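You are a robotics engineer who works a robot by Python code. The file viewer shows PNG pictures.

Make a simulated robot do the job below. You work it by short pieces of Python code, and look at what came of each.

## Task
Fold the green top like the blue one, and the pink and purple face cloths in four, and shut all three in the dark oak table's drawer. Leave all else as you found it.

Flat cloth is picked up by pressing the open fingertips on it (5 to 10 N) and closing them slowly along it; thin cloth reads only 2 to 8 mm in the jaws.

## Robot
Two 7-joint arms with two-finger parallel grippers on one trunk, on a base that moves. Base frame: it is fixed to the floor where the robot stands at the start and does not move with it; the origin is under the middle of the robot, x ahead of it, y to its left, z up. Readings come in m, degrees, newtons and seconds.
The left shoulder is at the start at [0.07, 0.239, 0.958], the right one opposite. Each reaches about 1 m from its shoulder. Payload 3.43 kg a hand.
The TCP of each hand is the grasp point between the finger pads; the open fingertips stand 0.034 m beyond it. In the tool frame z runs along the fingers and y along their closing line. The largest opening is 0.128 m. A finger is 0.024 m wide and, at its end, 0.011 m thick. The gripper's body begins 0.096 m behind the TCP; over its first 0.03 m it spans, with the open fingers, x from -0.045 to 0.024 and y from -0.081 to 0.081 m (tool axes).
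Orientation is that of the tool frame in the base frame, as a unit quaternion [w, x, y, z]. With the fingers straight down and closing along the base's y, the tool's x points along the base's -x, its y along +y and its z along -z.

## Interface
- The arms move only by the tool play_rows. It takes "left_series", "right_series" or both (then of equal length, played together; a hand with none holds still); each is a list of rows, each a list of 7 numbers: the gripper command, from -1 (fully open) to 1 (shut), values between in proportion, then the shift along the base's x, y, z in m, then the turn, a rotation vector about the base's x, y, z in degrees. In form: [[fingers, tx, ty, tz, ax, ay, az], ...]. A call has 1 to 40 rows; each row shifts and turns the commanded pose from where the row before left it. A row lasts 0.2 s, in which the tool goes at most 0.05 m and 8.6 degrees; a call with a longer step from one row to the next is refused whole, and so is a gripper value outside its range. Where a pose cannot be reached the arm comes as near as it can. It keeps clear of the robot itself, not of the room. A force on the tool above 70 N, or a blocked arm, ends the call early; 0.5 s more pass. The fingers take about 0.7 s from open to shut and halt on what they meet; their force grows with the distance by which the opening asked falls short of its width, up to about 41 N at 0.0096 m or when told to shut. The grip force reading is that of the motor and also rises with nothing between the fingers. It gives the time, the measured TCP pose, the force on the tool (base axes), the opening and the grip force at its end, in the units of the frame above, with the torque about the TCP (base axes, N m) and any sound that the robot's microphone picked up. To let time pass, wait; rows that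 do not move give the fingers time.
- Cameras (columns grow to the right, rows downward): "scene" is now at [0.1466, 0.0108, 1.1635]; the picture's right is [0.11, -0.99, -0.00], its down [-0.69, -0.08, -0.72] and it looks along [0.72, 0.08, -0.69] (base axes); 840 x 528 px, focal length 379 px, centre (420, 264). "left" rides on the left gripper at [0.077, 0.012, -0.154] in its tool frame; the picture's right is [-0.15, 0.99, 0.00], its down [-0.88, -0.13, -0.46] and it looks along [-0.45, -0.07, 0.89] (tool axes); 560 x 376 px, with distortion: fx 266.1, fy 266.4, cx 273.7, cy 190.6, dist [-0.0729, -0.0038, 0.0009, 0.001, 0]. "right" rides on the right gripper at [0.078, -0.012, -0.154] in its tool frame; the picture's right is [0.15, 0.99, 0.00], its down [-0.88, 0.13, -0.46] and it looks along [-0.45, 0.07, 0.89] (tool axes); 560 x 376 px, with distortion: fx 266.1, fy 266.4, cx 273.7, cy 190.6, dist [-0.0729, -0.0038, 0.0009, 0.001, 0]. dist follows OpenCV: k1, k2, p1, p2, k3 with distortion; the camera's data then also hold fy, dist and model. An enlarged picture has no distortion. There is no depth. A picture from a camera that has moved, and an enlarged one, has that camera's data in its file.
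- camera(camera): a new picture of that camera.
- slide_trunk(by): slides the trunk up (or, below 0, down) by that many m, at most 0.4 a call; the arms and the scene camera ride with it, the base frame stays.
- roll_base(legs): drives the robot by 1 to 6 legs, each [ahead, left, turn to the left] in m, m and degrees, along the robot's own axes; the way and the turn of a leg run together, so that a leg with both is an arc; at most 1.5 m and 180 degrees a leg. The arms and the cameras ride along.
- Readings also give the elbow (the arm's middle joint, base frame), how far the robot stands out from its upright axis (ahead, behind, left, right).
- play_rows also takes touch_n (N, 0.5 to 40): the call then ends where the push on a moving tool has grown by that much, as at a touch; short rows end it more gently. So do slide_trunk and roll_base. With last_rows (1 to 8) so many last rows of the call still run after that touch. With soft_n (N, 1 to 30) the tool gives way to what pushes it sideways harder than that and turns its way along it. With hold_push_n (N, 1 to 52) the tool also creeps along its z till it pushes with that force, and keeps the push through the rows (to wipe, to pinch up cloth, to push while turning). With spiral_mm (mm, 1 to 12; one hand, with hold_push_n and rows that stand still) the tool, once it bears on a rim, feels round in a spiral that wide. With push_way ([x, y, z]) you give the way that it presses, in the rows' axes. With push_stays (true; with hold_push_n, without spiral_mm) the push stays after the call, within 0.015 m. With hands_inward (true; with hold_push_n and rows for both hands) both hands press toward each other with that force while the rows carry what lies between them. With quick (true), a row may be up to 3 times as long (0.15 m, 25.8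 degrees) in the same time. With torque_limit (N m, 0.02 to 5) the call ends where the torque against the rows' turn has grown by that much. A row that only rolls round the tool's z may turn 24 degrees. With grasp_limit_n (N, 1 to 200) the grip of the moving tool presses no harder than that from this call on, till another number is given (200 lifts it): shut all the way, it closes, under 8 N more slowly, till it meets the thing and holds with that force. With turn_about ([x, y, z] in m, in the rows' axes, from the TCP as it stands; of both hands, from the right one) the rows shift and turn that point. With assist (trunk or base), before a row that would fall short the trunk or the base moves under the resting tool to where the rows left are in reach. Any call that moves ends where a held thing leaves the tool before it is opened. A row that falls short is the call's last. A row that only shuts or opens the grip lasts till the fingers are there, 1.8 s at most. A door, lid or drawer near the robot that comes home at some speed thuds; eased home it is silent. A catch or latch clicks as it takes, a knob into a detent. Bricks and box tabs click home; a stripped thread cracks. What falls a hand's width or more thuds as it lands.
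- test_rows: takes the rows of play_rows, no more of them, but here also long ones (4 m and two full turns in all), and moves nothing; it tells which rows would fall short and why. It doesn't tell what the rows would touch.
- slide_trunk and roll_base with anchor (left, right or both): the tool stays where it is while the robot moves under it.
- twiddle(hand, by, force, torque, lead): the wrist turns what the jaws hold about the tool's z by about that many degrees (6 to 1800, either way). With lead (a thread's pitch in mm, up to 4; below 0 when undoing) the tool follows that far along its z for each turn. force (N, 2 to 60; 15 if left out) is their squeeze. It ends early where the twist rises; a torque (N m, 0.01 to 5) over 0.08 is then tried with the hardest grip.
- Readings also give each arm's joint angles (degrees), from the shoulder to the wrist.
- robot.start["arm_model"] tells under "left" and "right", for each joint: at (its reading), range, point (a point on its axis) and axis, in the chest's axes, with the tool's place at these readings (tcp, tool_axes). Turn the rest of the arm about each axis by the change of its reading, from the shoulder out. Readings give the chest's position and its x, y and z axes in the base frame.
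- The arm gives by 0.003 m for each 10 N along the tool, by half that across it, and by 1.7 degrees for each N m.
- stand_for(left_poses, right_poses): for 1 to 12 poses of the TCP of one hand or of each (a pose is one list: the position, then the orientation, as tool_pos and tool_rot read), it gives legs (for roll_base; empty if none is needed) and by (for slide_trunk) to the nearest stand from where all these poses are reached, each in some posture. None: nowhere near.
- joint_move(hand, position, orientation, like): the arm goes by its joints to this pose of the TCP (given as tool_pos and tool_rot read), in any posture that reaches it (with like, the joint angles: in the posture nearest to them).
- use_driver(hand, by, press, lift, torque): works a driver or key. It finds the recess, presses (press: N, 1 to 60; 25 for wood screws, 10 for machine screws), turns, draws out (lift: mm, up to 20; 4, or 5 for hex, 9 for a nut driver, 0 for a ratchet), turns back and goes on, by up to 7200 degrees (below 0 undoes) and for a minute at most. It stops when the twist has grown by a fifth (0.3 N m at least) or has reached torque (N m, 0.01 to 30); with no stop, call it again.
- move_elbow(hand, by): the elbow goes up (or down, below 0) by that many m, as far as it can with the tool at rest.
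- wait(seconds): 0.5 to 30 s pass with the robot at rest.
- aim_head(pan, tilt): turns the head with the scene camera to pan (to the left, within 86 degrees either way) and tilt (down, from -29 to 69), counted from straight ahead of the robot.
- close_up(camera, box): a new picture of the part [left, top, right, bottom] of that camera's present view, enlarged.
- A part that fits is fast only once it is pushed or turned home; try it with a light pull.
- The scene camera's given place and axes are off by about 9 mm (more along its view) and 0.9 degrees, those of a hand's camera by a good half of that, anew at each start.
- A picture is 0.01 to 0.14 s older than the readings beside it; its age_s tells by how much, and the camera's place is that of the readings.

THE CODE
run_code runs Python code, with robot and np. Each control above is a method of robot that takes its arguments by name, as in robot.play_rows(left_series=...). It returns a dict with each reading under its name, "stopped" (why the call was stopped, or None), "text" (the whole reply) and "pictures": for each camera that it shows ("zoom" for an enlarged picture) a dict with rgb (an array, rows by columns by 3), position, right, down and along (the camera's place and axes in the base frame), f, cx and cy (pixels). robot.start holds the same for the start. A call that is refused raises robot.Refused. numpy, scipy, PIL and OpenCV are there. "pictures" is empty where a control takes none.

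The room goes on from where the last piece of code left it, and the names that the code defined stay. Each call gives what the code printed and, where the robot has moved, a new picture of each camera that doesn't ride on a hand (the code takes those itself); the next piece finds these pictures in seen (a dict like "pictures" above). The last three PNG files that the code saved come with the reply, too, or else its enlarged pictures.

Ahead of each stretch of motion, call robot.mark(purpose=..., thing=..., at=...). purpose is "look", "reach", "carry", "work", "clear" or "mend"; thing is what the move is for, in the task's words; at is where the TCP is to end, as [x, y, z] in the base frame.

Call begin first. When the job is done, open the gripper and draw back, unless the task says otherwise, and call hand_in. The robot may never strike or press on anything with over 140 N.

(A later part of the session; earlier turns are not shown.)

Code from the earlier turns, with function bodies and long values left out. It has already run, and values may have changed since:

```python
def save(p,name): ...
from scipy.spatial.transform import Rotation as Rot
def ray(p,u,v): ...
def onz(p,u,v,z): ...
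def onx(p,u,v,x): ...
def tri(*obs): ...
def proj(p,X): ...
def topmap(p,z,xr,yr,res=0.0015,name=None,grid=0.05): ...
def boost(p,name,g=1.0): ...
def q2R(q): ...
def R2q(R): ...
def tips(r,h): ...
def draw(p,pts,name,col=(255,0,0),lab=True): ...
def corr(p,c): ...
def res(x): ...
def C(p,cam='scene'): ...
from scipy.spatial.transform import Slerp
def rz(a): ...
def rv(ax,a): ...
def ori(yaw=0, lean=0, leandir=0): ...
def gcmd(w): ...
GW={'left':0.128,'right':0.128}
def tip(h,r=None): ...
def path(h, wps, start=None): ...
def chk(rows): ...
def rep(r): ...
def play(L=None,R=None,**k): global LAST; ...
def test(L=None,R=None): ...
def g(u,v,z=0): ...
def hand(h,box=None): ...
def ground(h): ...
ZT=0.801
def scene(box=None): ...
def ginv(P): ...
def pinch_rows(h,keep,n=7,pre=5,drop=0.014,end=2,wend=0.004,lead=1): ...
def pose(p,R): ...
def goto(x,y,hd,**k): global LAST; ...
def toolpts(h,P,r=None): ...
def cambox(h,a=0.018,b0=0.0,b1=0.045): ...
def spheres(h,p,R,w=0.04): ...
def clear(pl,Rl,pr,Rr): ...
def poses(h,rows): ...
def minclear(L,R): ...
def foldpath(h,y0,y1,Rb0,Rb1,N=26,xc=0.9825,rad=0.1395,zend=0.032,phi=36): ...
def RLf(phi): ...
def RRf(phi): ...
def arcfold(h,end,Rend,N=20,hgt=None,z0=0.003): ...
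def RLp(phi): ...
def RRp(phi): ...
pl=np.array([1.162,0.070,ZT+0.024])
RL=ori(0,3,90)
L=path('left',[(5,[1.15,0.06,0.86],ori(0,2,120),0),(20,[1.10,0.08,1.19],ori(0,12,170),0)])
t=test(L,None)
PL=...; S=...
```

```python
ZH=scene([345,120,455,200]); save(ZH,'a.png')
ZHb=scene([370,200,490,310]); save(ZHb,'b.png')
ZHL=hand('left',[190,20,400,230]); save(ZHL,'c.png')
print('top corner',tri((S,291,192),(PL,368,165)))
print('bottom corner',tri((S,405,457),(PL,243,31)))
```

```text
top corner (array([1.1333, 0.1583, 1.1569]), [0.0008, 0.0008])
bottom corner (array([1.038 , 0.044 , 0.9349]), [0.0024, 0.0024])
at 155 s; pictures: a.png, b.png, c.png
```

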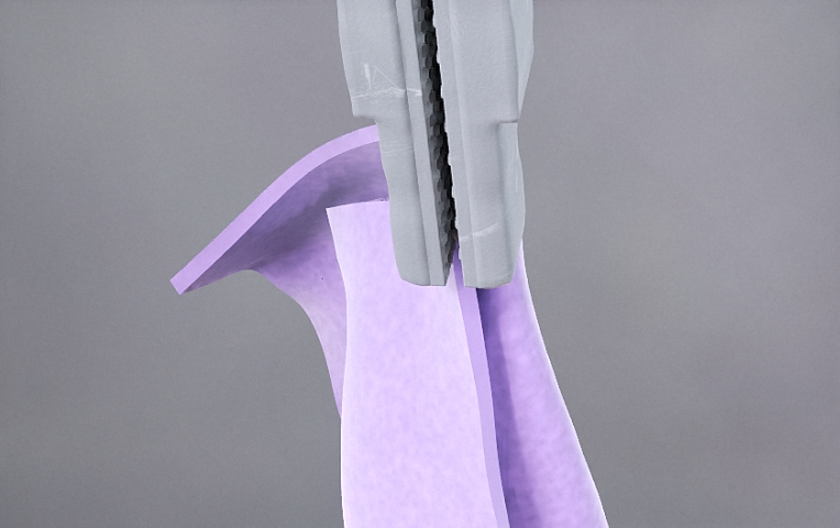

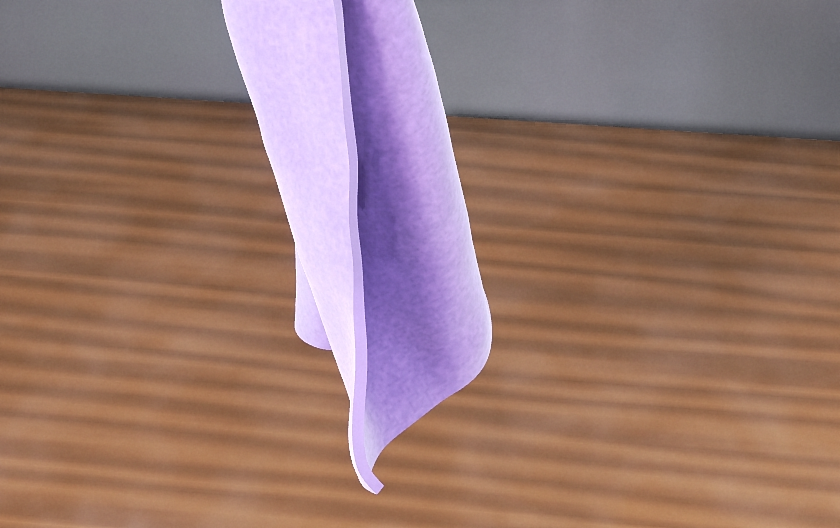

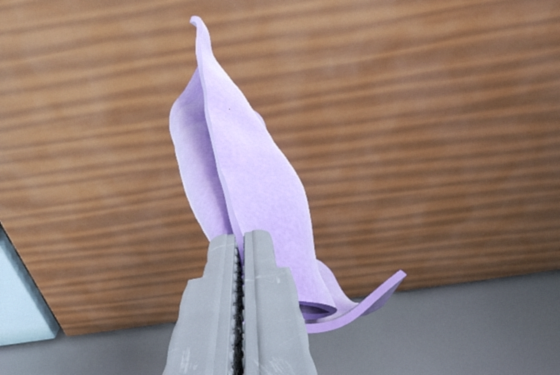

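```python
RH=ori(-90,85,-90)
robot.mark(purpose='reach',thing='purple face cloth',at=[1.02,-0.12,0.975])
L=path('left',[(20,[1.05,0.13,1.215],ori(85,10,175),0)])
R=path('right',[(20,[1.02,-0.09,0.975],RH,0.06)])
print(minclear(L,R)); t=test(L,R)
if 'every row is in reach' in t['text']:
    r=play(L,R)
    r=robot.wait(seconds=1.0); LAST=r
    PL=hand('left'); save(PL,'l.png')
    S=scene([300,60,580,360]); save(S,'s.png')
    PR=hand('right'); save(PR,'r.png')
```

```text
0.266
L (20, np.float64(0.0038), np.float64(4.26))
R (20, np.float64(0.0064), np.float64(4.99))
every row is in reach
t 161.4 stopped None
left tip [1.0499 0.1305 1.2153] w 0.0013 gf 32.1 F [0.1, -0.6, 0.0] elb [0.84, 0.422, 1.404] q [112.2, 31.4, -86.8, 97.7, -78.1, 97.1, -29.8]
right tip [ 1.0198 -0.0899  0.976 ] w 0.0605 gf 0.1 F [1.2, 0.4, 0.2] elb [0.768, -0.569, 1.094] q [54.7, 51.2, -77.6, 94.3, -16.2, 44.5, -104.4]
base [0.4358, -0.0272, 2.0] out [0.67, 0.3, 0.5, 0.63] chest [0.4388, -0.0292, 1.2574]
["left joints allow a turn about the tool's z of: [140.0, -220.0]", "right joints allow a turn about the tool's z of: [320.0, -100.0]", 'stops so far: 2']
at 163 s; pictures: scene, l.png, s.png, r.png
```

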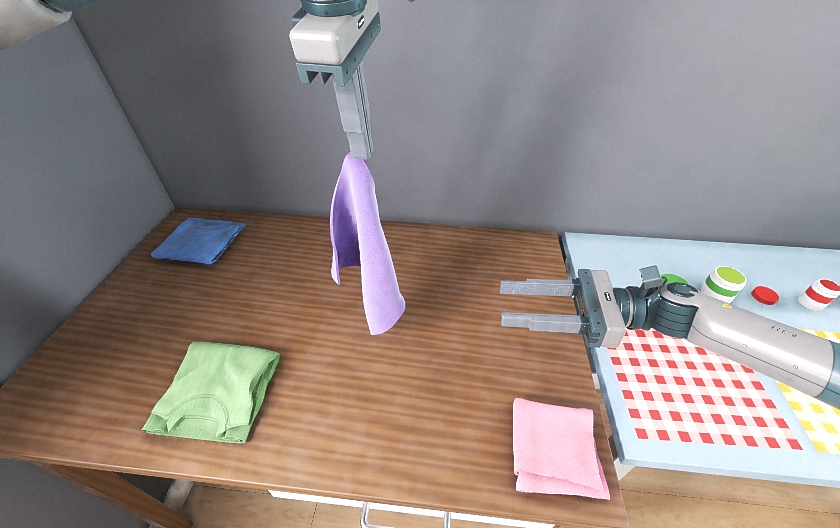

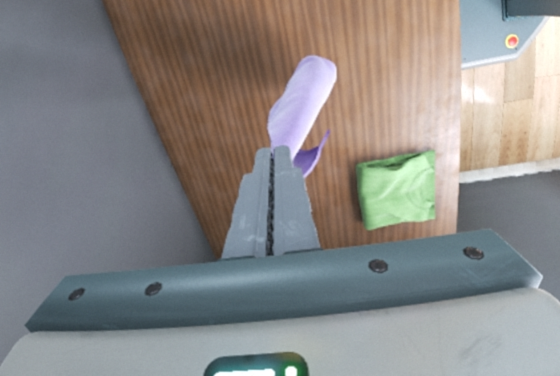

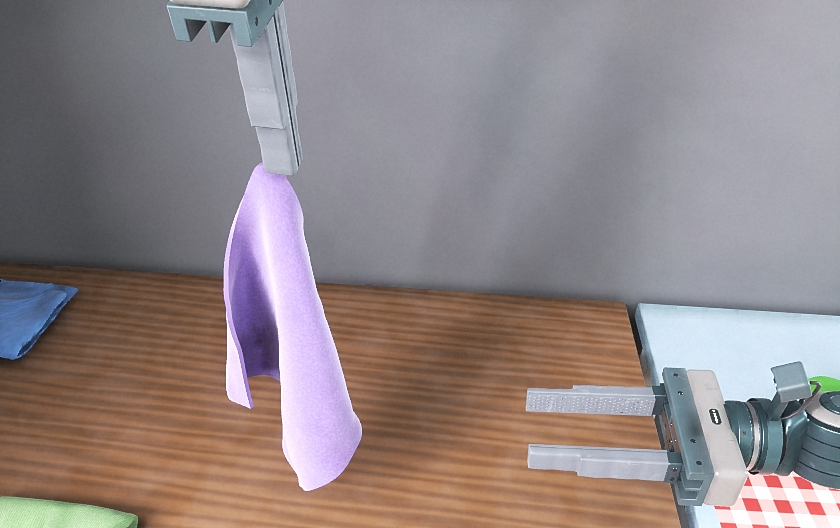

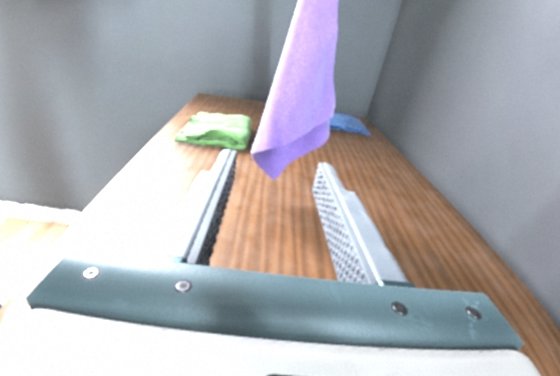

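```python
ZA=scene([310,140,440,340]); save(ZA,'a.png')
ZB=hand('right',[190,0,420,200]); save(ZB,'b.png')
ZC=hand('left',[220,40,390,200]); save(ZC,'c.png')
```

```text
at 167 s; pictures: a.png, b.png, c.png
```

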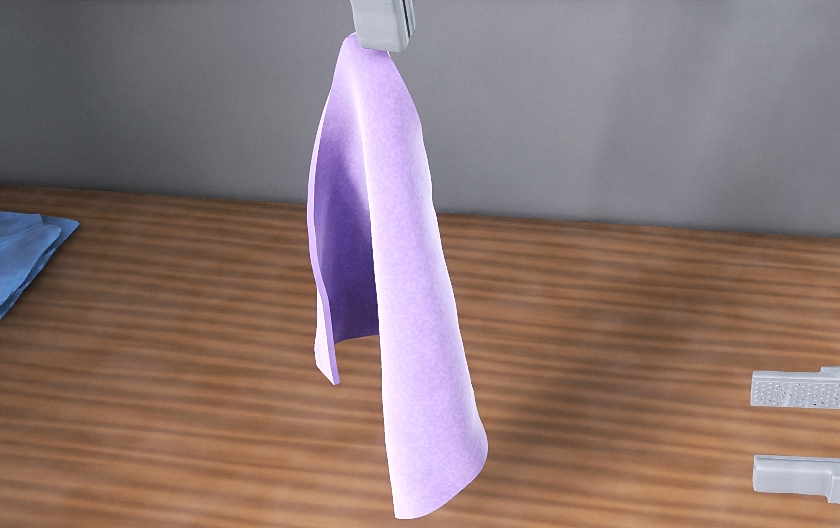

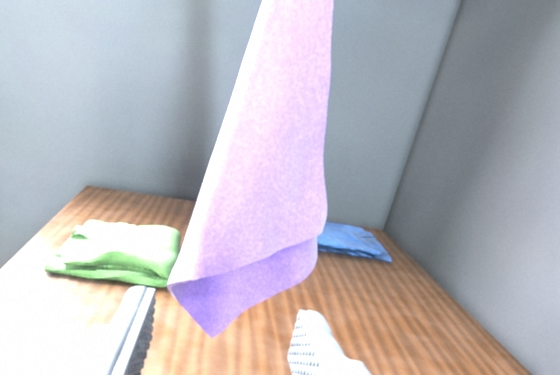

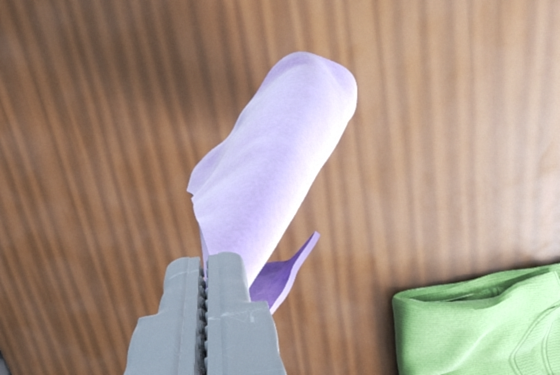

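```python
print('D',tri((ZA,337,383),(ZC,317,233)))
print('B?',tri((ZB,325,230),(ZC,189,190)))
print('roll',tri((ZA,400,518),(ZB,168,287),(ZC,355,85)))
print('C?',tri((ZA,400,518),(ZB,213,337)))
for uv in [(325,230),(213,337),(317,262)]:
    o,d=ray(ZB,*uv); print(uv,[ (o+d*(y-o[1])/d[1]).round(3).tolist() for y in (0.07,0.1,0.13,0.16)])
r=robot.camera(camera='scene'); print(r['text'][:900])
```

```text
D (array([1.0269, 0.1891, 0.9712]), [0.0032, 0.0032])
B? (array([1.1144, 0.147 , 0.9593]), [0.0005, 0.0005])
roll (array([0.9823, 0.1237, 0.8925]), [0.0153, 0.0007, 0.0156])
C? (array([1.0291, 0.1581, 0.8253]), [0.0036, 0.0036])
(325, 230) [[1.095, 0.07, 0.98], [1.103, 0.1, 0.972], [1.11, 0.13, 0.964], [1.118, 0.16, 0.956]]
(213, 337) [[1.027, 0.07, 0.878], [1.028, 0.1, 0.861], [1.03, 0.13, 0.844], [1.032, 0.16, 0.827]]
(317, 262) [[1.095, 0.07, 0.955], [1.103, 0.1, 0.945], [1.111, 0.13, 0.935], [1.119, 0.16, 0.925]]
taken
at 170 s; pictures: none, as the robot has not moved
```

```python
def ease(h,p,R,w,N):
    p0,R0_=tip(h); sl=Slerp([0,1],Rot.from_matrix([R0_,R])); o=[]
    for i in range(1,N+1):
        s=i/N; s=3*s*s-2*s**3; o.append((i,p0+(np.array(p)-p0)*s,sl(s).as_matrix(),GW[h]+(w-GW[h])*s))
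    return path(h,o)
robot.mark(purpose='work',thing='purple face cloth',at=[1.06,0.13,1.245])
L=ease('left',[1.068,0.13,1.215],ori(175,8,175),0,20); t=test(L,None)
if 'every row is in reach' in t['text']:
    r=play(L,None)
    S=scene([300,120,540,360]); PR=hand('right',[150,0,430,220]); PL=hand('left',[150,20,410,230])
    save(S,'s.png'); save(PR,'r.png'); save(PL,'l.png')
```

```text
L (20, np.float64(0.0014), np.float64(6.73))
every row is in reach
t 174.9 stopped None
left tip [1.0679 0.1303 1.2149] w 0.0011 gf 32.6 F [-0.1, 0.3, -1.1] elb [0.838, 0.409, 1.428] q [116.1, 29.4, -94.4, 92.0, -73.9, 93.3, 55.3]
right tip [ 1.0197 -0.0899  0.976 ] w 0.0605 gf 0.0 F [1.4, 0.5, 0.3] elb [0.768, -0.569, 1.095] q [54.6, 51.2, -77.6, 94.2, -16.2, 44.6, -104.5]
base [0.4358, -0.0272, 2.0] out [0.71, 0.3, 0.49, 0.63] chest [0.4389, -0.0292, 1.2585]
["left joints allow a turn about the tool's z of: [230.0, -120.0]", 'stops so far: 2']
at 175 s; pictures: scene, s.png, r.png, l.png
```

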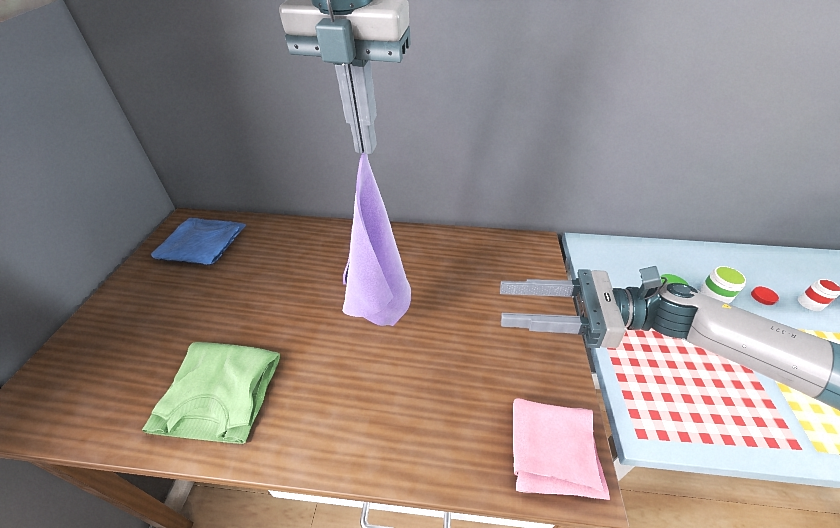

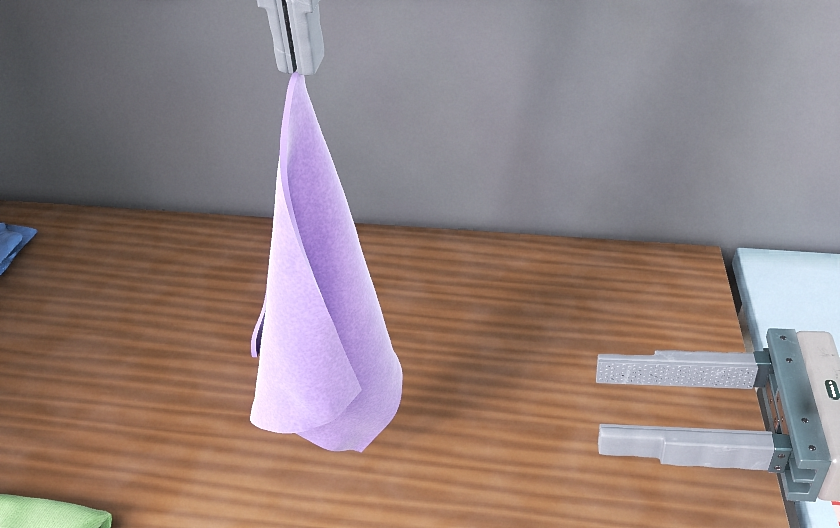

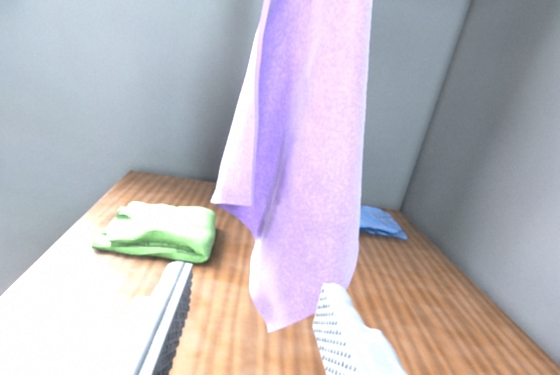

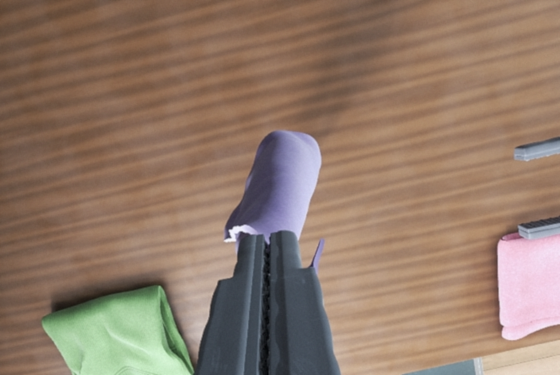

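```python
print('D',tri((S,360,390),(PR,250,205),(PL,322,239)))
print('fold',tri((S,252,424),(PR,212,201)))
print('C',tri((S,361,452),(PR,268,332)))
S=scene([300,120,540,360]); PR=hand('right',[150,0,430,220]); PL=hand('left',[150,20,410,230])
save(S,'s.png'); save(PR,'r.png'); save(PL,'l.png')
```

```text
D (array([1.0182, 0.0953, 0.9642]), [0.001, 0.0009, 0.0012])
fold (array([0.9835, 0.177 , 0.9425]), [0.0041, 0.0041])
C (array([1.057 , 0.1093, 0.8296]), [0.0006, 0.0006])
at 175 s; pictures: s.png, r.png, l.png
```

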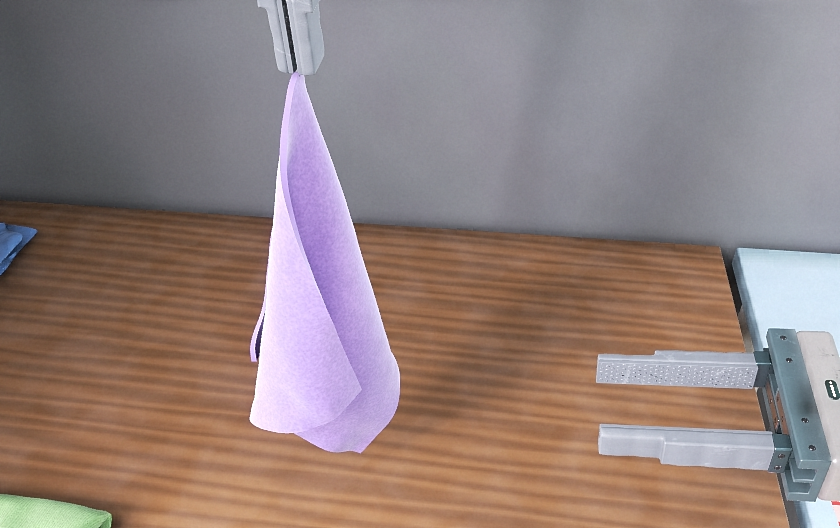

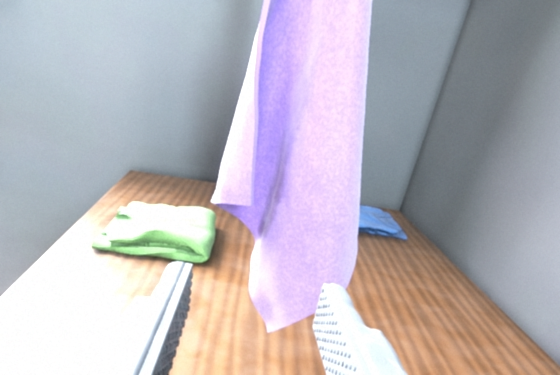

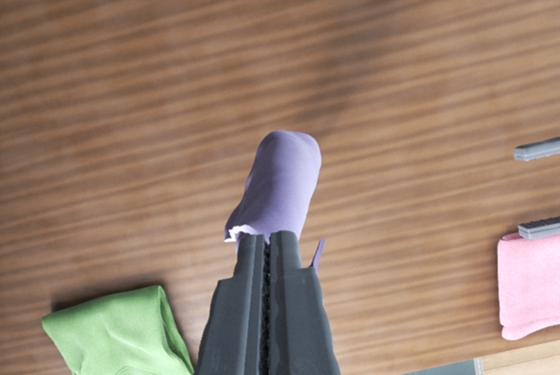

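```python
RH=ori(-80,80,-80); pt=np.array([1.0105,0.127,0.975])
robot.mark(purpose='reach',thing='purple face cloth',at=list(pt-RH[:,2]*0.034))
R=path('right',[(7,pt-RH[:,2]*0.06,RH,0.036),(12,pt,RH,0.036)])
print(minclear(None,R)); t=test(None,R)
if 'every row is in reach' in t['text']:
    r=play(None,R)
    S=scene([310,200,490,350]); PR=hand('right',[170,40,390,220]); save(S,'s.png'); save(PR,'r.png')
```

```text
0.173
R (12, np.float64(0.0286), np.float64(1.58))
every row is in reach
t 178.7 stopped None
left tip [1.0679 0.1312 1.2148] w 0.0011 gf 32.7 F [1.0, 0.3, -1.0] elb [0.837, 0.409, 1.427] q [116.2, 29.4, -94.3, 92.0, -73.8, 93.4, 55.4]
right tip [1.0101 0.1279 0.975 ] w 0.0363 gf 0.1 F [1.4, 0.0, 0.9] elb [0.881, -0.418, 1.097] q [65.9, 27.2, -88.5, 87.6, -24.5, 35.0, -93.3]
base [0.4358, -0.0272, 2.0] out [0.71, 0.3, 0.5, 0.48] chest [0.4394, -0.0282, 1.2573]
["right joints allow a turn about the tool's z of: [320.0, -100.0]", 'stops so far: 2']
at 179 s; pictures: scene, s.png, r.png
```

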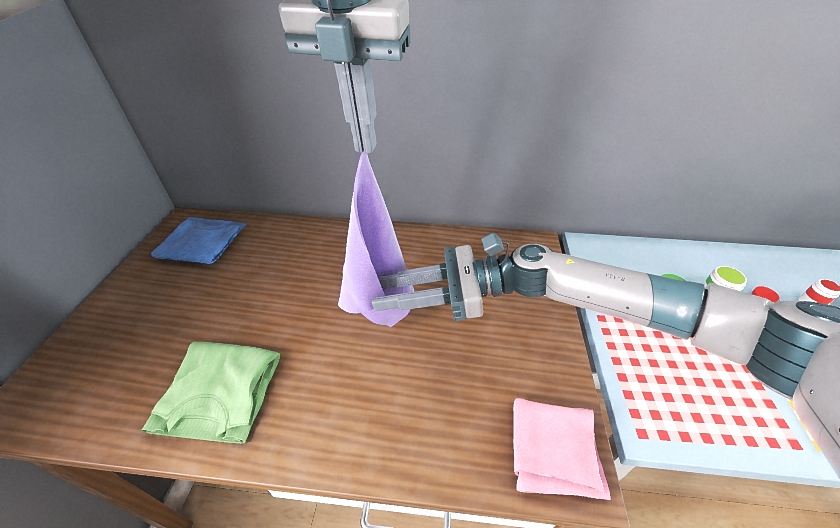

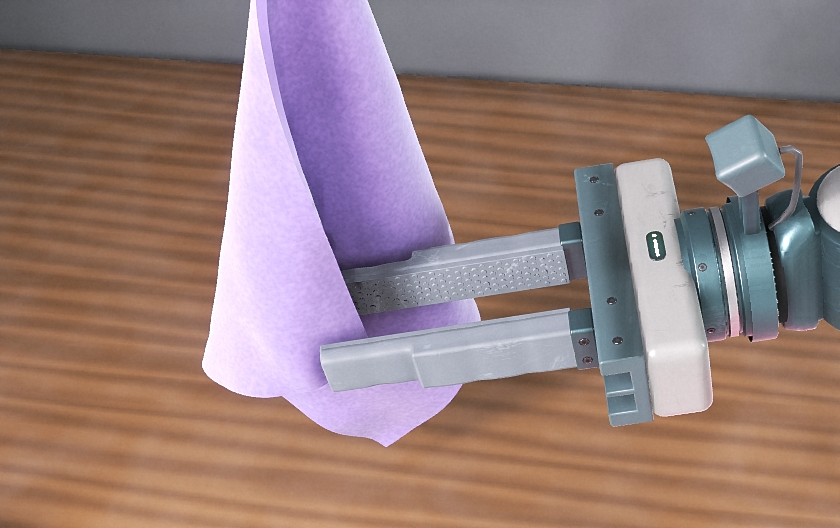

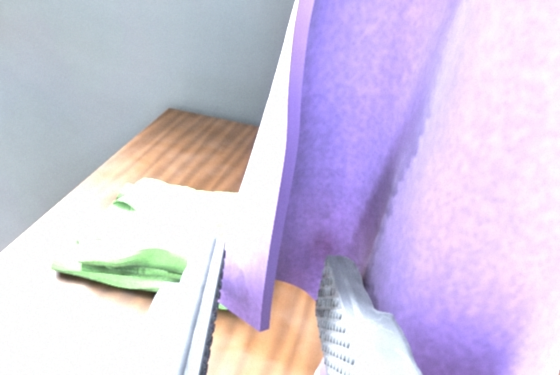

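```python
robot.mark(purpose='reach',thing='purple face cloth',at=list(LAST['right_tool_pos']))
r=play(None,[[gcmd(0.024),0,0,0,0,0,0],[gcmd(0.012),0,0,0,0,0,0],[1,0,0,0,0,0,0],[1,0,0,0,0,0,0]])
def spread(N=26):
    pL,RL_=tip('left'); pR,RR_=tip('right')
    c0=(pL+pR)/2; d0=pL-pR; c1=np.array([0.985,0.085,1.105]); d1=np.array([0.0,0.238,0.012])
    sL=Slerp([0,1],Rot.from_matrix([RL_,ori(238,10,110)])); sR=Slerp([0,1],Rot.from_matrix([RR_,ori(-90,8,-90)]))
    a=[];b=[]
    for i in range(1,N+1):
        s=i/N; s=3*s*s-2*s**3
        d=d0/np.linalg.norm(d0)*(1-s)+d1/np.linalg.norm(d1)*s; d/=np.linalg.norm(d)
        ln=np.linalg.norm(d0)+(np.linalg.norm(d1)-np.linalg.norm(d0))*min(1,3*s); c=c0+(c1-c0)*s
        a.append((i,c+d*ln/2,sL(s).as_matrix(),0)); b.append((i,c-d*ln/2,sR(s).as_matrix(),0))
    return path('left',a),path('right',b)
L,R=spread(); print(minclear(L,R)); t=test(L,R)
if r['right_gripper_width']>0.0012 and 'every row is in reach' in t['text'] and minclear(L,R)>0.02:
    robot.mark(purpose='work',thing='purple face cloth',at=[0.985,0.21,1.145])
    r=play(L,R)
    S=scene([200,100,620,420]); save(S,'s.png'); PL=hand('left'); PR=hand('right'); save(PL,'l.png'); save(PR,'r.png')
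```

```text
t 185.6 stopped None
left tip [1.0679 0.1312 1.2148] w 0.0011 gf 32.6 F [0.8, 0.1, -0.9] elb [0.837, 0.409, 1.427] q [116.2, 29.4, -94.3, 92.0, -73.8, 93.4, 55.4]
right tip [1.0111 0.1271 0.9748] w 0.0035 gf 5.9 F [1.5, 0.3, 0.5] elb [0.88, -0.418, 1.096] q [65.8, 27.2, -88.3, 87.5, -24.6, 35.1, -93.6]
base [0.4358, -0.0272, 2.0] out [0.71, 0.3, 0.5, 0.48] chest [0.4394, -0.0282, 1.2573]
["right joints allow a turn about the tool's z of: [320.0, -100.0]", 'stops so far: 2']
0.141
L (26, np.float64(0.0119), np.float64(3.71))
R (26, np.float64(0.0149), np.float64(4.17))
every row is in reach
t 192.1 stopped None
left tip [0.9844 0.2029 1.1102] w 0.0011 gf 32.6 F [0.4, 1.3, 0.4] elb [0.768, 0.523, 1.374] q [113.4, 48.4, -102.1, 112.8, -72.4, 79.2, 118.5]
right tip [ 0.985  -0.0332  1.0988] w 0.0035 gf 5.6 F [0.2, 0.0, -0.1] elb [0.845, -0.347, 1.517] q [131.0, 16.1, -128.5, 106.3, -50.3, 52.6, -22.9]
base [0.4358, -0.0272, 2.0] out [0.62, 0.3, 0.62, 0.41] chest [0.4387, -0.0274, 1.2574]
["left joints allow a turn about the tool's z of: [290.0, -70.0]", "right joints allow a turn about the tool's z of: [210.0, -160.0]", 'stops so far: 2']
at 193 s; pictures: scene, s.png, l.png, r.png
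```

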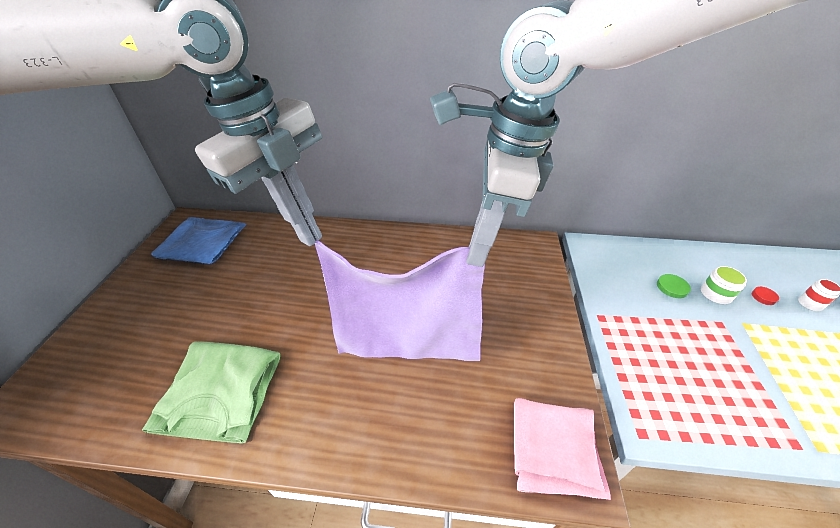

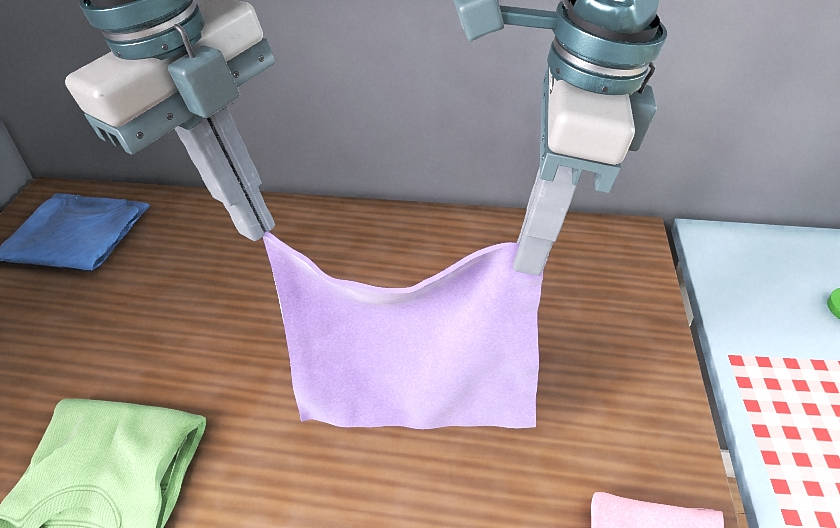

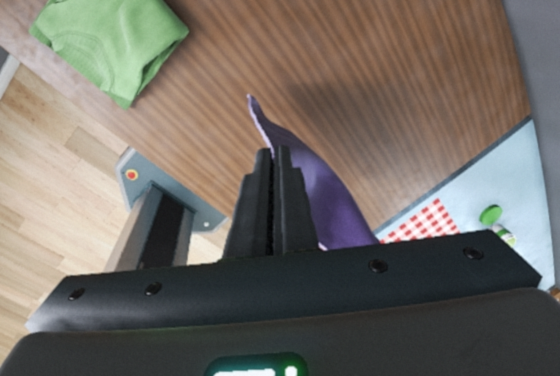

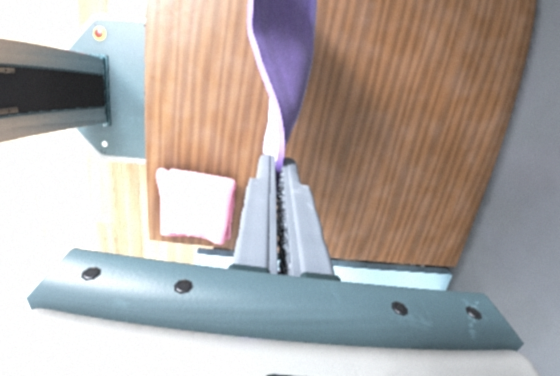

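```python
print('BL',tri((S,302,420),(PL,250,96)))
print('BR',onx(S,536,427,0.98),onx(S,536,427,0.97),tri((S,536,427),(PR,265,148)))
print('top',onx(S,266,235,0.985),onx(S,515,243,0.985),onx(S,395,288,0.96))
```

```text
BL (array([0.974 , 0.1959, 0.8339]), [0.0062, 0.0062])
BR [ 0.98   -0.0673  0.8606] [ 0.97   -0.0658  0.876 ] (array([ 0.9798, -0.0634,  0.8595]), [0.004, 0.004])
top [0.985  0.1965 1.1042] [ 0.985  -0.0215  1.1207] [0.96   0.0772 1.079 ]
at 193 s; pictures: none, as the robot has not moved
```

```python
robot.mark(purpose='work',thing='purple face cloth',at=[1.09,0.22,0.905])
r=goto(0.335,-0.012,2.0)
pL,RL_=tip('left'); pR,RR_=tip('right'); yl=pL[1]+0.007; yr=pR[1]-0.006
RLe=ori(245,8,90); RRe=ori(-90,5,-90)
L=path('left',[(4,[0.893,yl,1.085],RL_,0),(10,[0.965,yl,1.008],RL_,0),(16,[1.045,yl,0.927],RLe,0),(20,[1.09,yl,0.875],RLe,0)])
R=path('right',[(4,[0.893,yr,1.06],RR_,0),(10,[0.96,yr,0.985],RR_,0),(16,[1.032,yr,0.908],RRe,0),(20,[1.07,yr,0.86],RRe,0)])
print(minclear(L,R)); t=test(L,R)
if 'every row is in reach' in t['text'] and minclear(L,R)>0.02:
    r=play(L,R)
    S=scene([240,230,560,450]); save(S,'s.png'); topmap(S,0.805,(0.76,1.16),(-0.16,0.32),res=0.0007,name='m.png');
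```

```text
t 195.0 stopped None
left tip [0.8856 0.2196 1.1104] w 0.0013 gf 32.4 F [-0.2, 0.9, -0.3] elb [0.668, 0.54, 1.374] q [113.4, 48.4, -102.1, 112.8, -72.4, 79.2, 118.5]
right tip [ 0.8862 -0.0163  1.099 ] w 0.0035 gf 5.8 F [0.4, -0.1, 0.0] elb [0.747, -0.329, 1.518] q [131.1, 15.9, -128.5, 106.2, -50.3, 52.8, -22.9]
base [0.3333, -0.0137, 2.4] out [0.62, 0.3, 0.62, 0.41] chest [0.3402, -0.0118, 1.2574]
['stops so far: 2']
0.139
L (20, np.float64(0.0206), np.float64(1.33))
R (20, np.float64(0.019), np.float64(0.55))
every row is in reach
t 200.2 stopped None
left tip [1.0901 0.2269 0.8751] w 0.0011 gf 32.5 F [0.2, 0.6, 0.2] elb [0.787, 0.402, 1.232] q [87.7, 25.7, -105.6, 59.4, -76.1, 70.4, 93.5]
right tip [ 1.0693 -0.0223  0.8597] w 0.0035 gf 5.8 F [0.0, 0.0, 0.3] elb [0.843, -0.263, 1.274] q [94.7, 7.7, -124.2, 62.3, -65.2, 59.0, -41.5]
base [0.3332, -0.0137, 2.4] out [0.83, 0.3, 0.48, 0.36] chest [0.3412, -0.0118, 1.2568]
["left joints allow a turn about the tool's z of: [260.0, -80.0]", "right joints allow a turn about the tool's z of: [220.0, -130.0]", 'stops so far: 2']
at 200 s; pictures: scene, s.png, m.png
```

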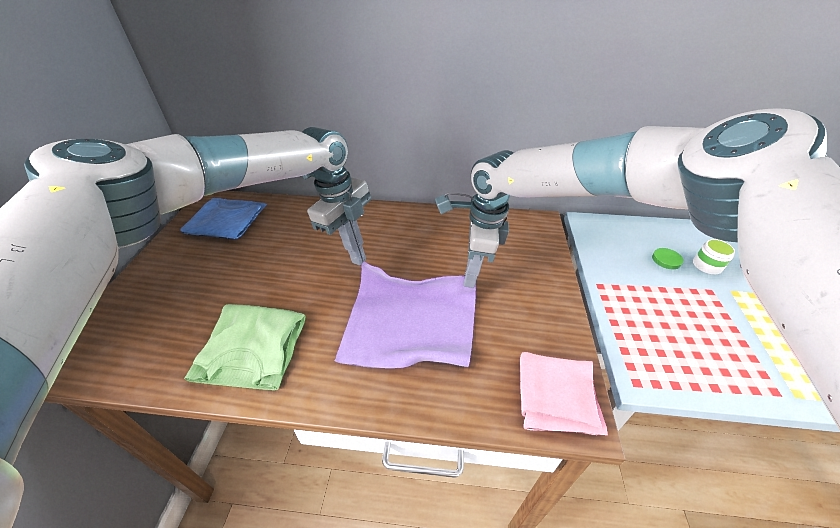

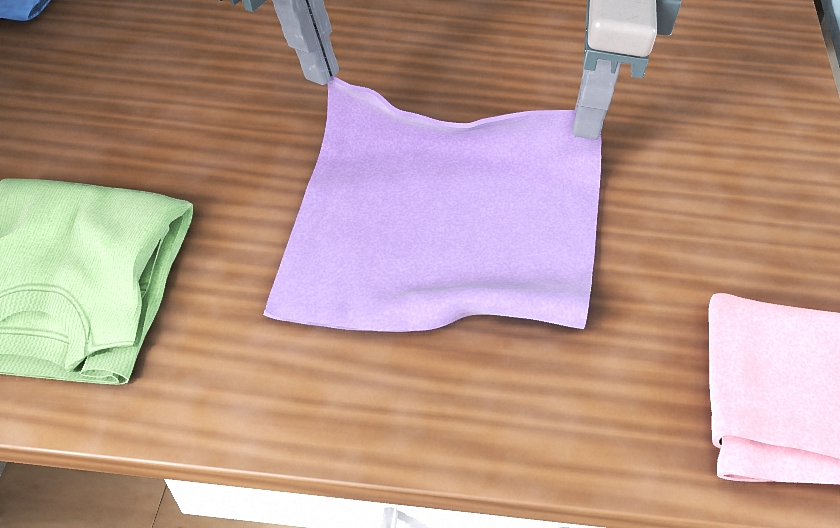

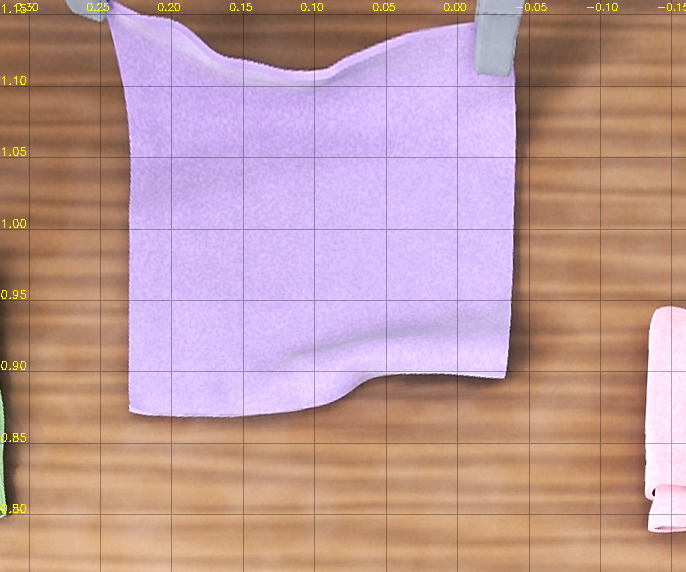

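```python
Z=scene([385,330,485,385]); save(Z,'s.png')
PR=hand('right'); save(PR,'r.png'); PL=hand('left'); save(PL,'l.png')
```

```text
at 201 s; pictures: s.png, r.png, l.png
```

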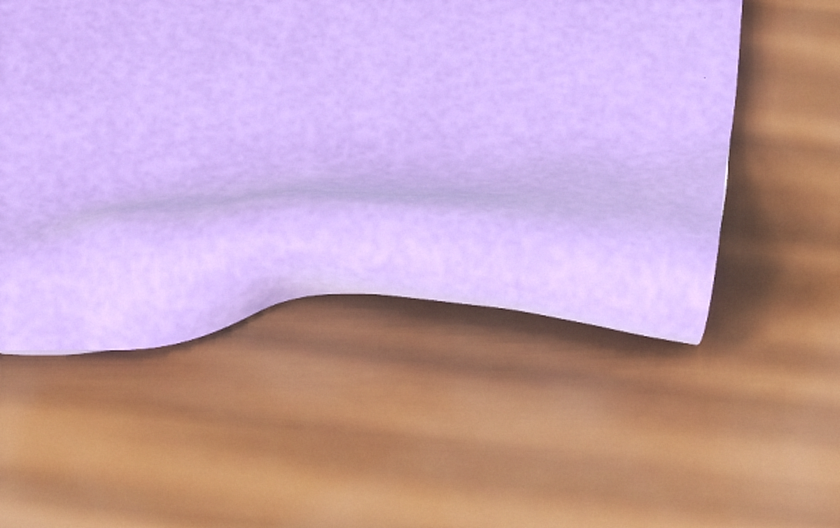

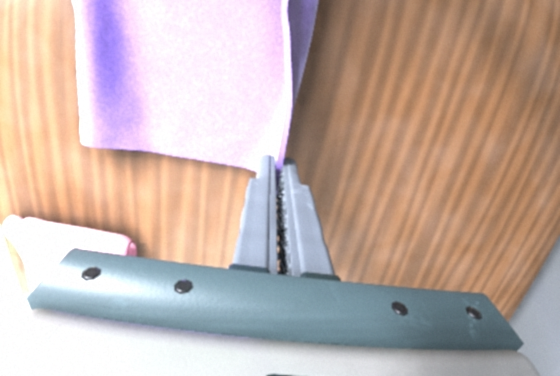

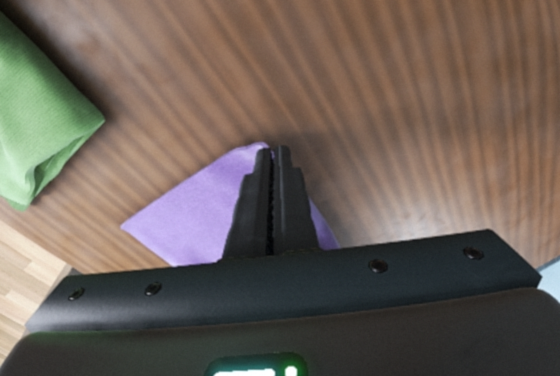

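```python
robot.mark(purpose='mend',thing='purple face cloth',at=[1.18,0.227,0.875])
RLe2=rv([0,1,0],-20)@RLe; RRe2=rv([0,1,0],-22)@RRe
L=ease('left',[1.192,0.229,0.845],RLe2,0,14); R=ease('right',[1.172,-0.0223,0.84],RRe2,0,14)
print(minclear(L,R)); t=test(L,R)
if 'every row is in reach' in t['text'] and minclear(L,R)>0.02:
    r=play(L,R)
    S=scene([260,200,580,420]); save(S,'s.png'); topmap(S,0.805,(0.82,1.26),(-0.16,0.32),res=0.0007,name='m.png');
```

```text
0.141
L (14, np.float64(0.0102), np.float64(2.12))
R (14, np.float64(0.0099), np.float64(2.31))
every row is in reach
t 204.6 stopped None
left tip [1.1921 0.2285 0.8447] w 0.0011 gf 32.7 F [0.5, 1.3, 0.0] elb [0.792, 0.381, 1.2] q [83.1, 22.6, -105.0, 51.6, -86.0, 50.4, 91.1]
right tip [ 1.1717 -0.023   0.8402] w 0.0035 gf 5.7 F [0.3, 0.9, -0.5] elb [0.843, -0.255, 1.244] q [90.6, 6.6, -124.5, 58.4, -88.4, 44.2, -30.7]
base [0.3332, -0.0137, 2.4] out [0.89, 0.3, 0.46, 0.35] chest [0.3412, -0.0119, 1.2574]
["left joints allow a turn about the tool's z of: [260.0, -80.0]", "right joints allow a turn about the tool's z of: [210.0, -140.0]", 'stops so far: 2']
at 205 s; pictures: scene, s.png, m.png
```

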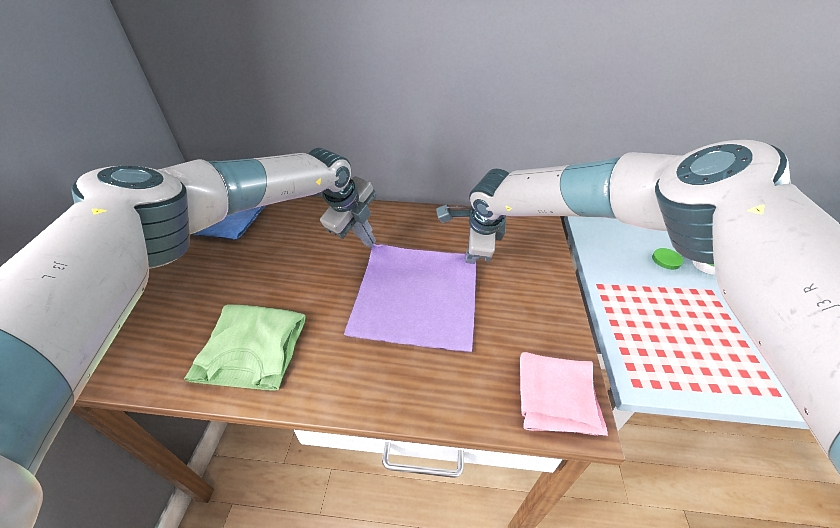

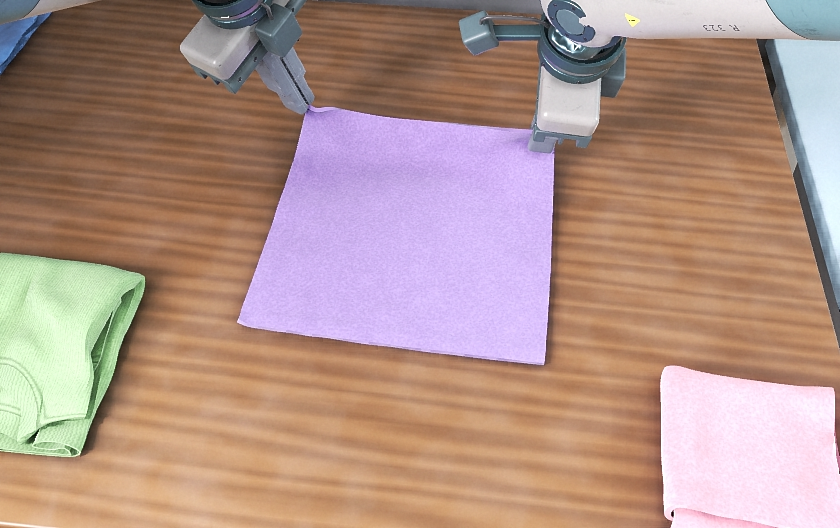

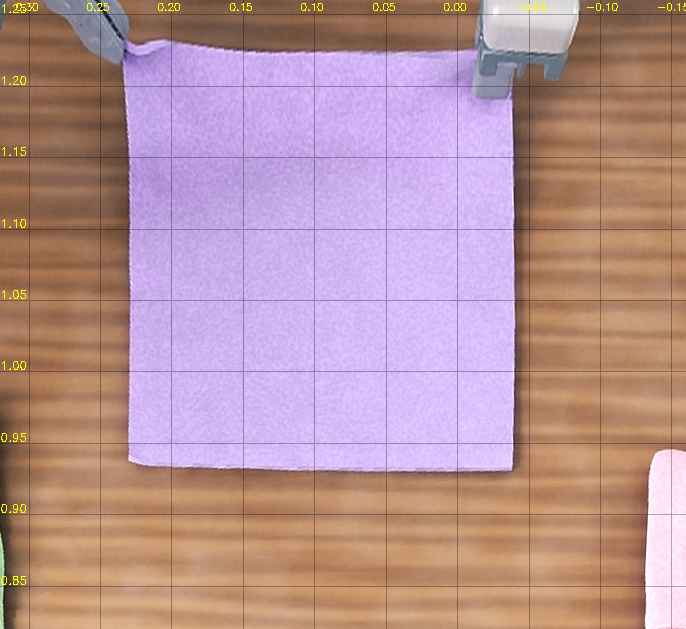

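```python
for phi in (42,37,32,27):
    L=arcfold('left',[0.937,0.231,ZT+0.02],rv([0,1,0],-(phi-8))@ori(248,8,90),hgt=0.086,z0=0); R=arcfold('right',[0.962,-0.022,ZT+0.02],rv([0,1,0],-phi)@ori(-90,4,-90),hgt=0.07,z0=0)
    t=robot.test_rows(left_series=L,right_series=R); print(phi,t['text'][:160])
    if 'every row is in reach' in t['text']: break
print(chk(L),chk(R),minclear(L,R))
robot.mark(purpose='work',thing='purple face cloth',at=[0.92,0.235,0.85])
if 'every row is in reach' in t['text'] and minclear(L,R)>0.02:
    r=play(L,R)
    S=scene([300,250,540,420]); save(S,'s.png'); PL=hand('left'); PR=hand('right'); save(PL,'l.png'); save(PR,'r.png')
```

```text
42 every row is in reach
(20, np.float64(0.0255), np.float64(0.86)) (20, np.float64(0.0212), np.float64(1.25)) 0.139
t 209.9 stopped None
left tip [0.9358 0.2307 0.8217] w 0.0011 gf 32.3 F [1.0, 1.2, -1.3] elb [0.653, 0.558, 1.158] q [71.3, 52.1, -102.7, 120.5, -149.5, 57.7, 151.7]
right tip [ 0.9625 -0.0221  0.8209] w 0.0035 gf 6.0 F [0.6, 1.1, -1.0] elb [0.838, -0.31, 1.221] q [87.8, 13.8, -128.0, 113.3, -152.7, 73.3, 36.6]
base [0.3332, -0.0137, 2.4] out [0.64, 0.3, 0.63, 0.39] chest [0.3394, -0.0115, 1.2568]
["left joints allow a turn about the tool's z of: [360.0, -90.0]", "right joints allow a turn about the tool's z of: [170.0, -230.0]", 'stops so far: 2']
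at 210 s; pictures: scene, s.png, l.png, r.png
```

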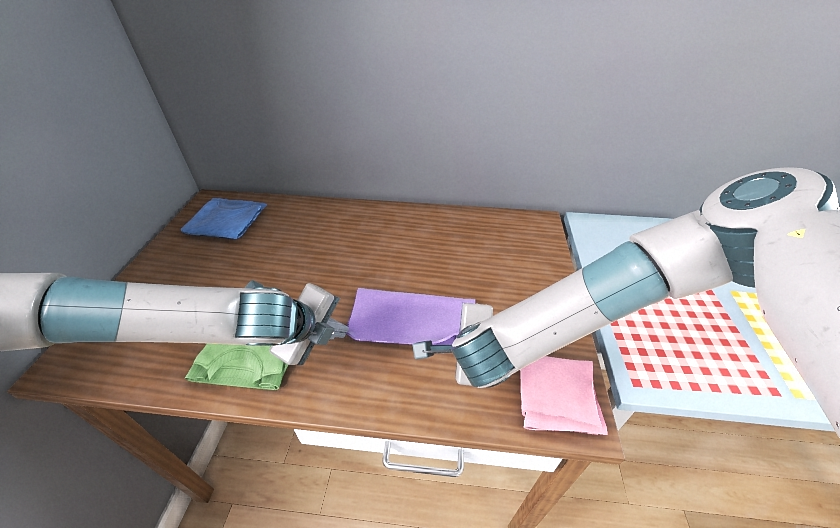

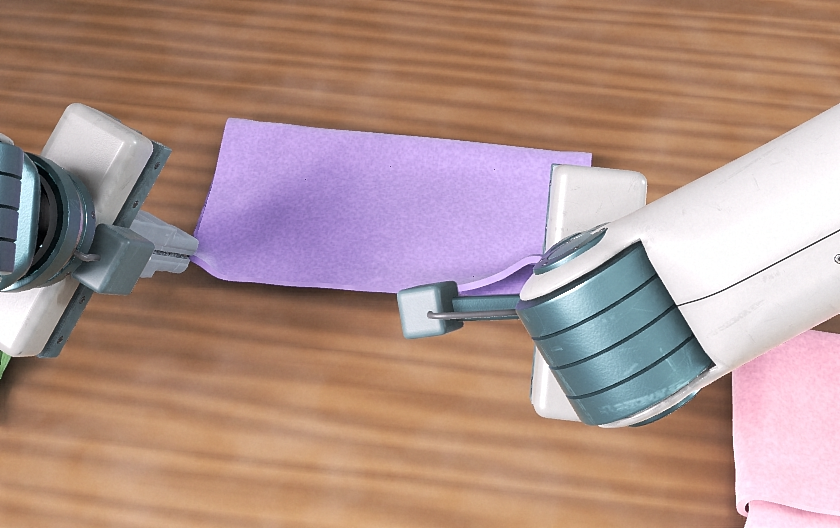

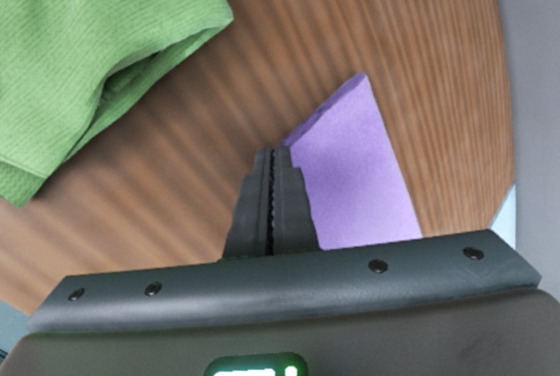

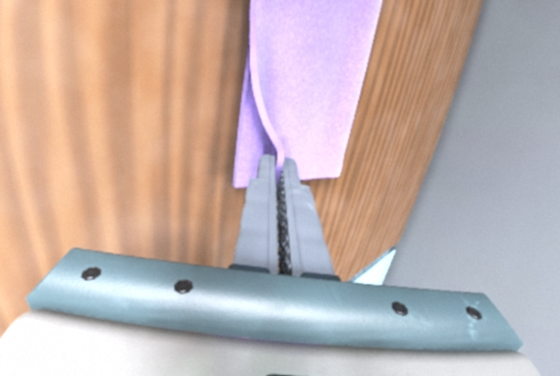

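```python
RLn=tip('left')[1]; RRn=tip('right')[1]
pl=np.array([0.990,0.2145,ZT+0.026]); RL=ori(180,5,90)
robot.mark(purpose='reach',thing='purple face cloth',at=list(pl+[0,0,0.034]))
L=path('left',[(1,[0.937,0.232,0.818],RLn,0),(4,[0.935,0.233,0.819],RLn,0.016),(8,[0.918,0.243,0.855],rv([0,1,0],-27)@ori(240,8,90),0.03),(17,pl+[-0.008,0.004,0.035],ori(186,6,110),0.043),(20,pl,RL,0.043)])
R=path('right',[(1,[0.961,-0.022,0.819],RRn,0),(4,[0.955,-0.022,0.819],RRn,0.014),(8,[0.922,-0.022,0.823],rv([0,1,0],-36)@ori(-90,4,-90),0.018),(11,[0.905,-0.04,0.875],rv([0,1,0],-27)@ori(-90,4,-90),0.03),(20,[0.87,-0.30,0.96],ori(-88,10,-150),0.04)])
print(minclear(L,R)); t=test(L,R)
if 'every row is in reach' in t['text'] and minclear(L,R)>0.02:
    r=play(L,R)
    S=scene([300,250,540,420]); topmap(S,0.809,(0.88,1.12),(-0.1,0.28),res=0.0005,name='m.png',grid=0.02); PL=hand('left'); draw(PL,ground('left'),'l.png',lab=False)
```

```text
0.139
L (20, np.float64(0.0159), np.float64(6.25))
R (20, np.float64(0.0447), np.float64(3.0))
every row is in reach
t 215.6 stopped None
left tip [0.9911 0.2146 0.8266] w 0.0416 gf 0.0 F [-0.6, 1.3, -0.4] elb [0.76, 0.453, 1.231] q [87.7, 33.2, -111.8, 84.6, -86.3, 62.9, 48.3]
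right tip [ 0.8699 -0.3002  0.9601] w 0.0405 gf 0.0 F [0.1, 0.3, 0.1] elb [0.654, -0.598, 1.332] q [112.5, 60.1, -124.0, 125.4, -95.8, 63.6, -25.2]
base [0.3332, -0.0137, 2.4] out [0.77, 0.3, 0.53, 0.68] chest [0.3396, -0.0135, 1.2573]
["left joints allow a turn about the tool's z of: [220.0, -120.0]", "right joints allow a turn about the tool's z of: [200.0, -140.0]", 'stops so far: 2']
at 216 s; pictures: scene, m.png, l.png
```

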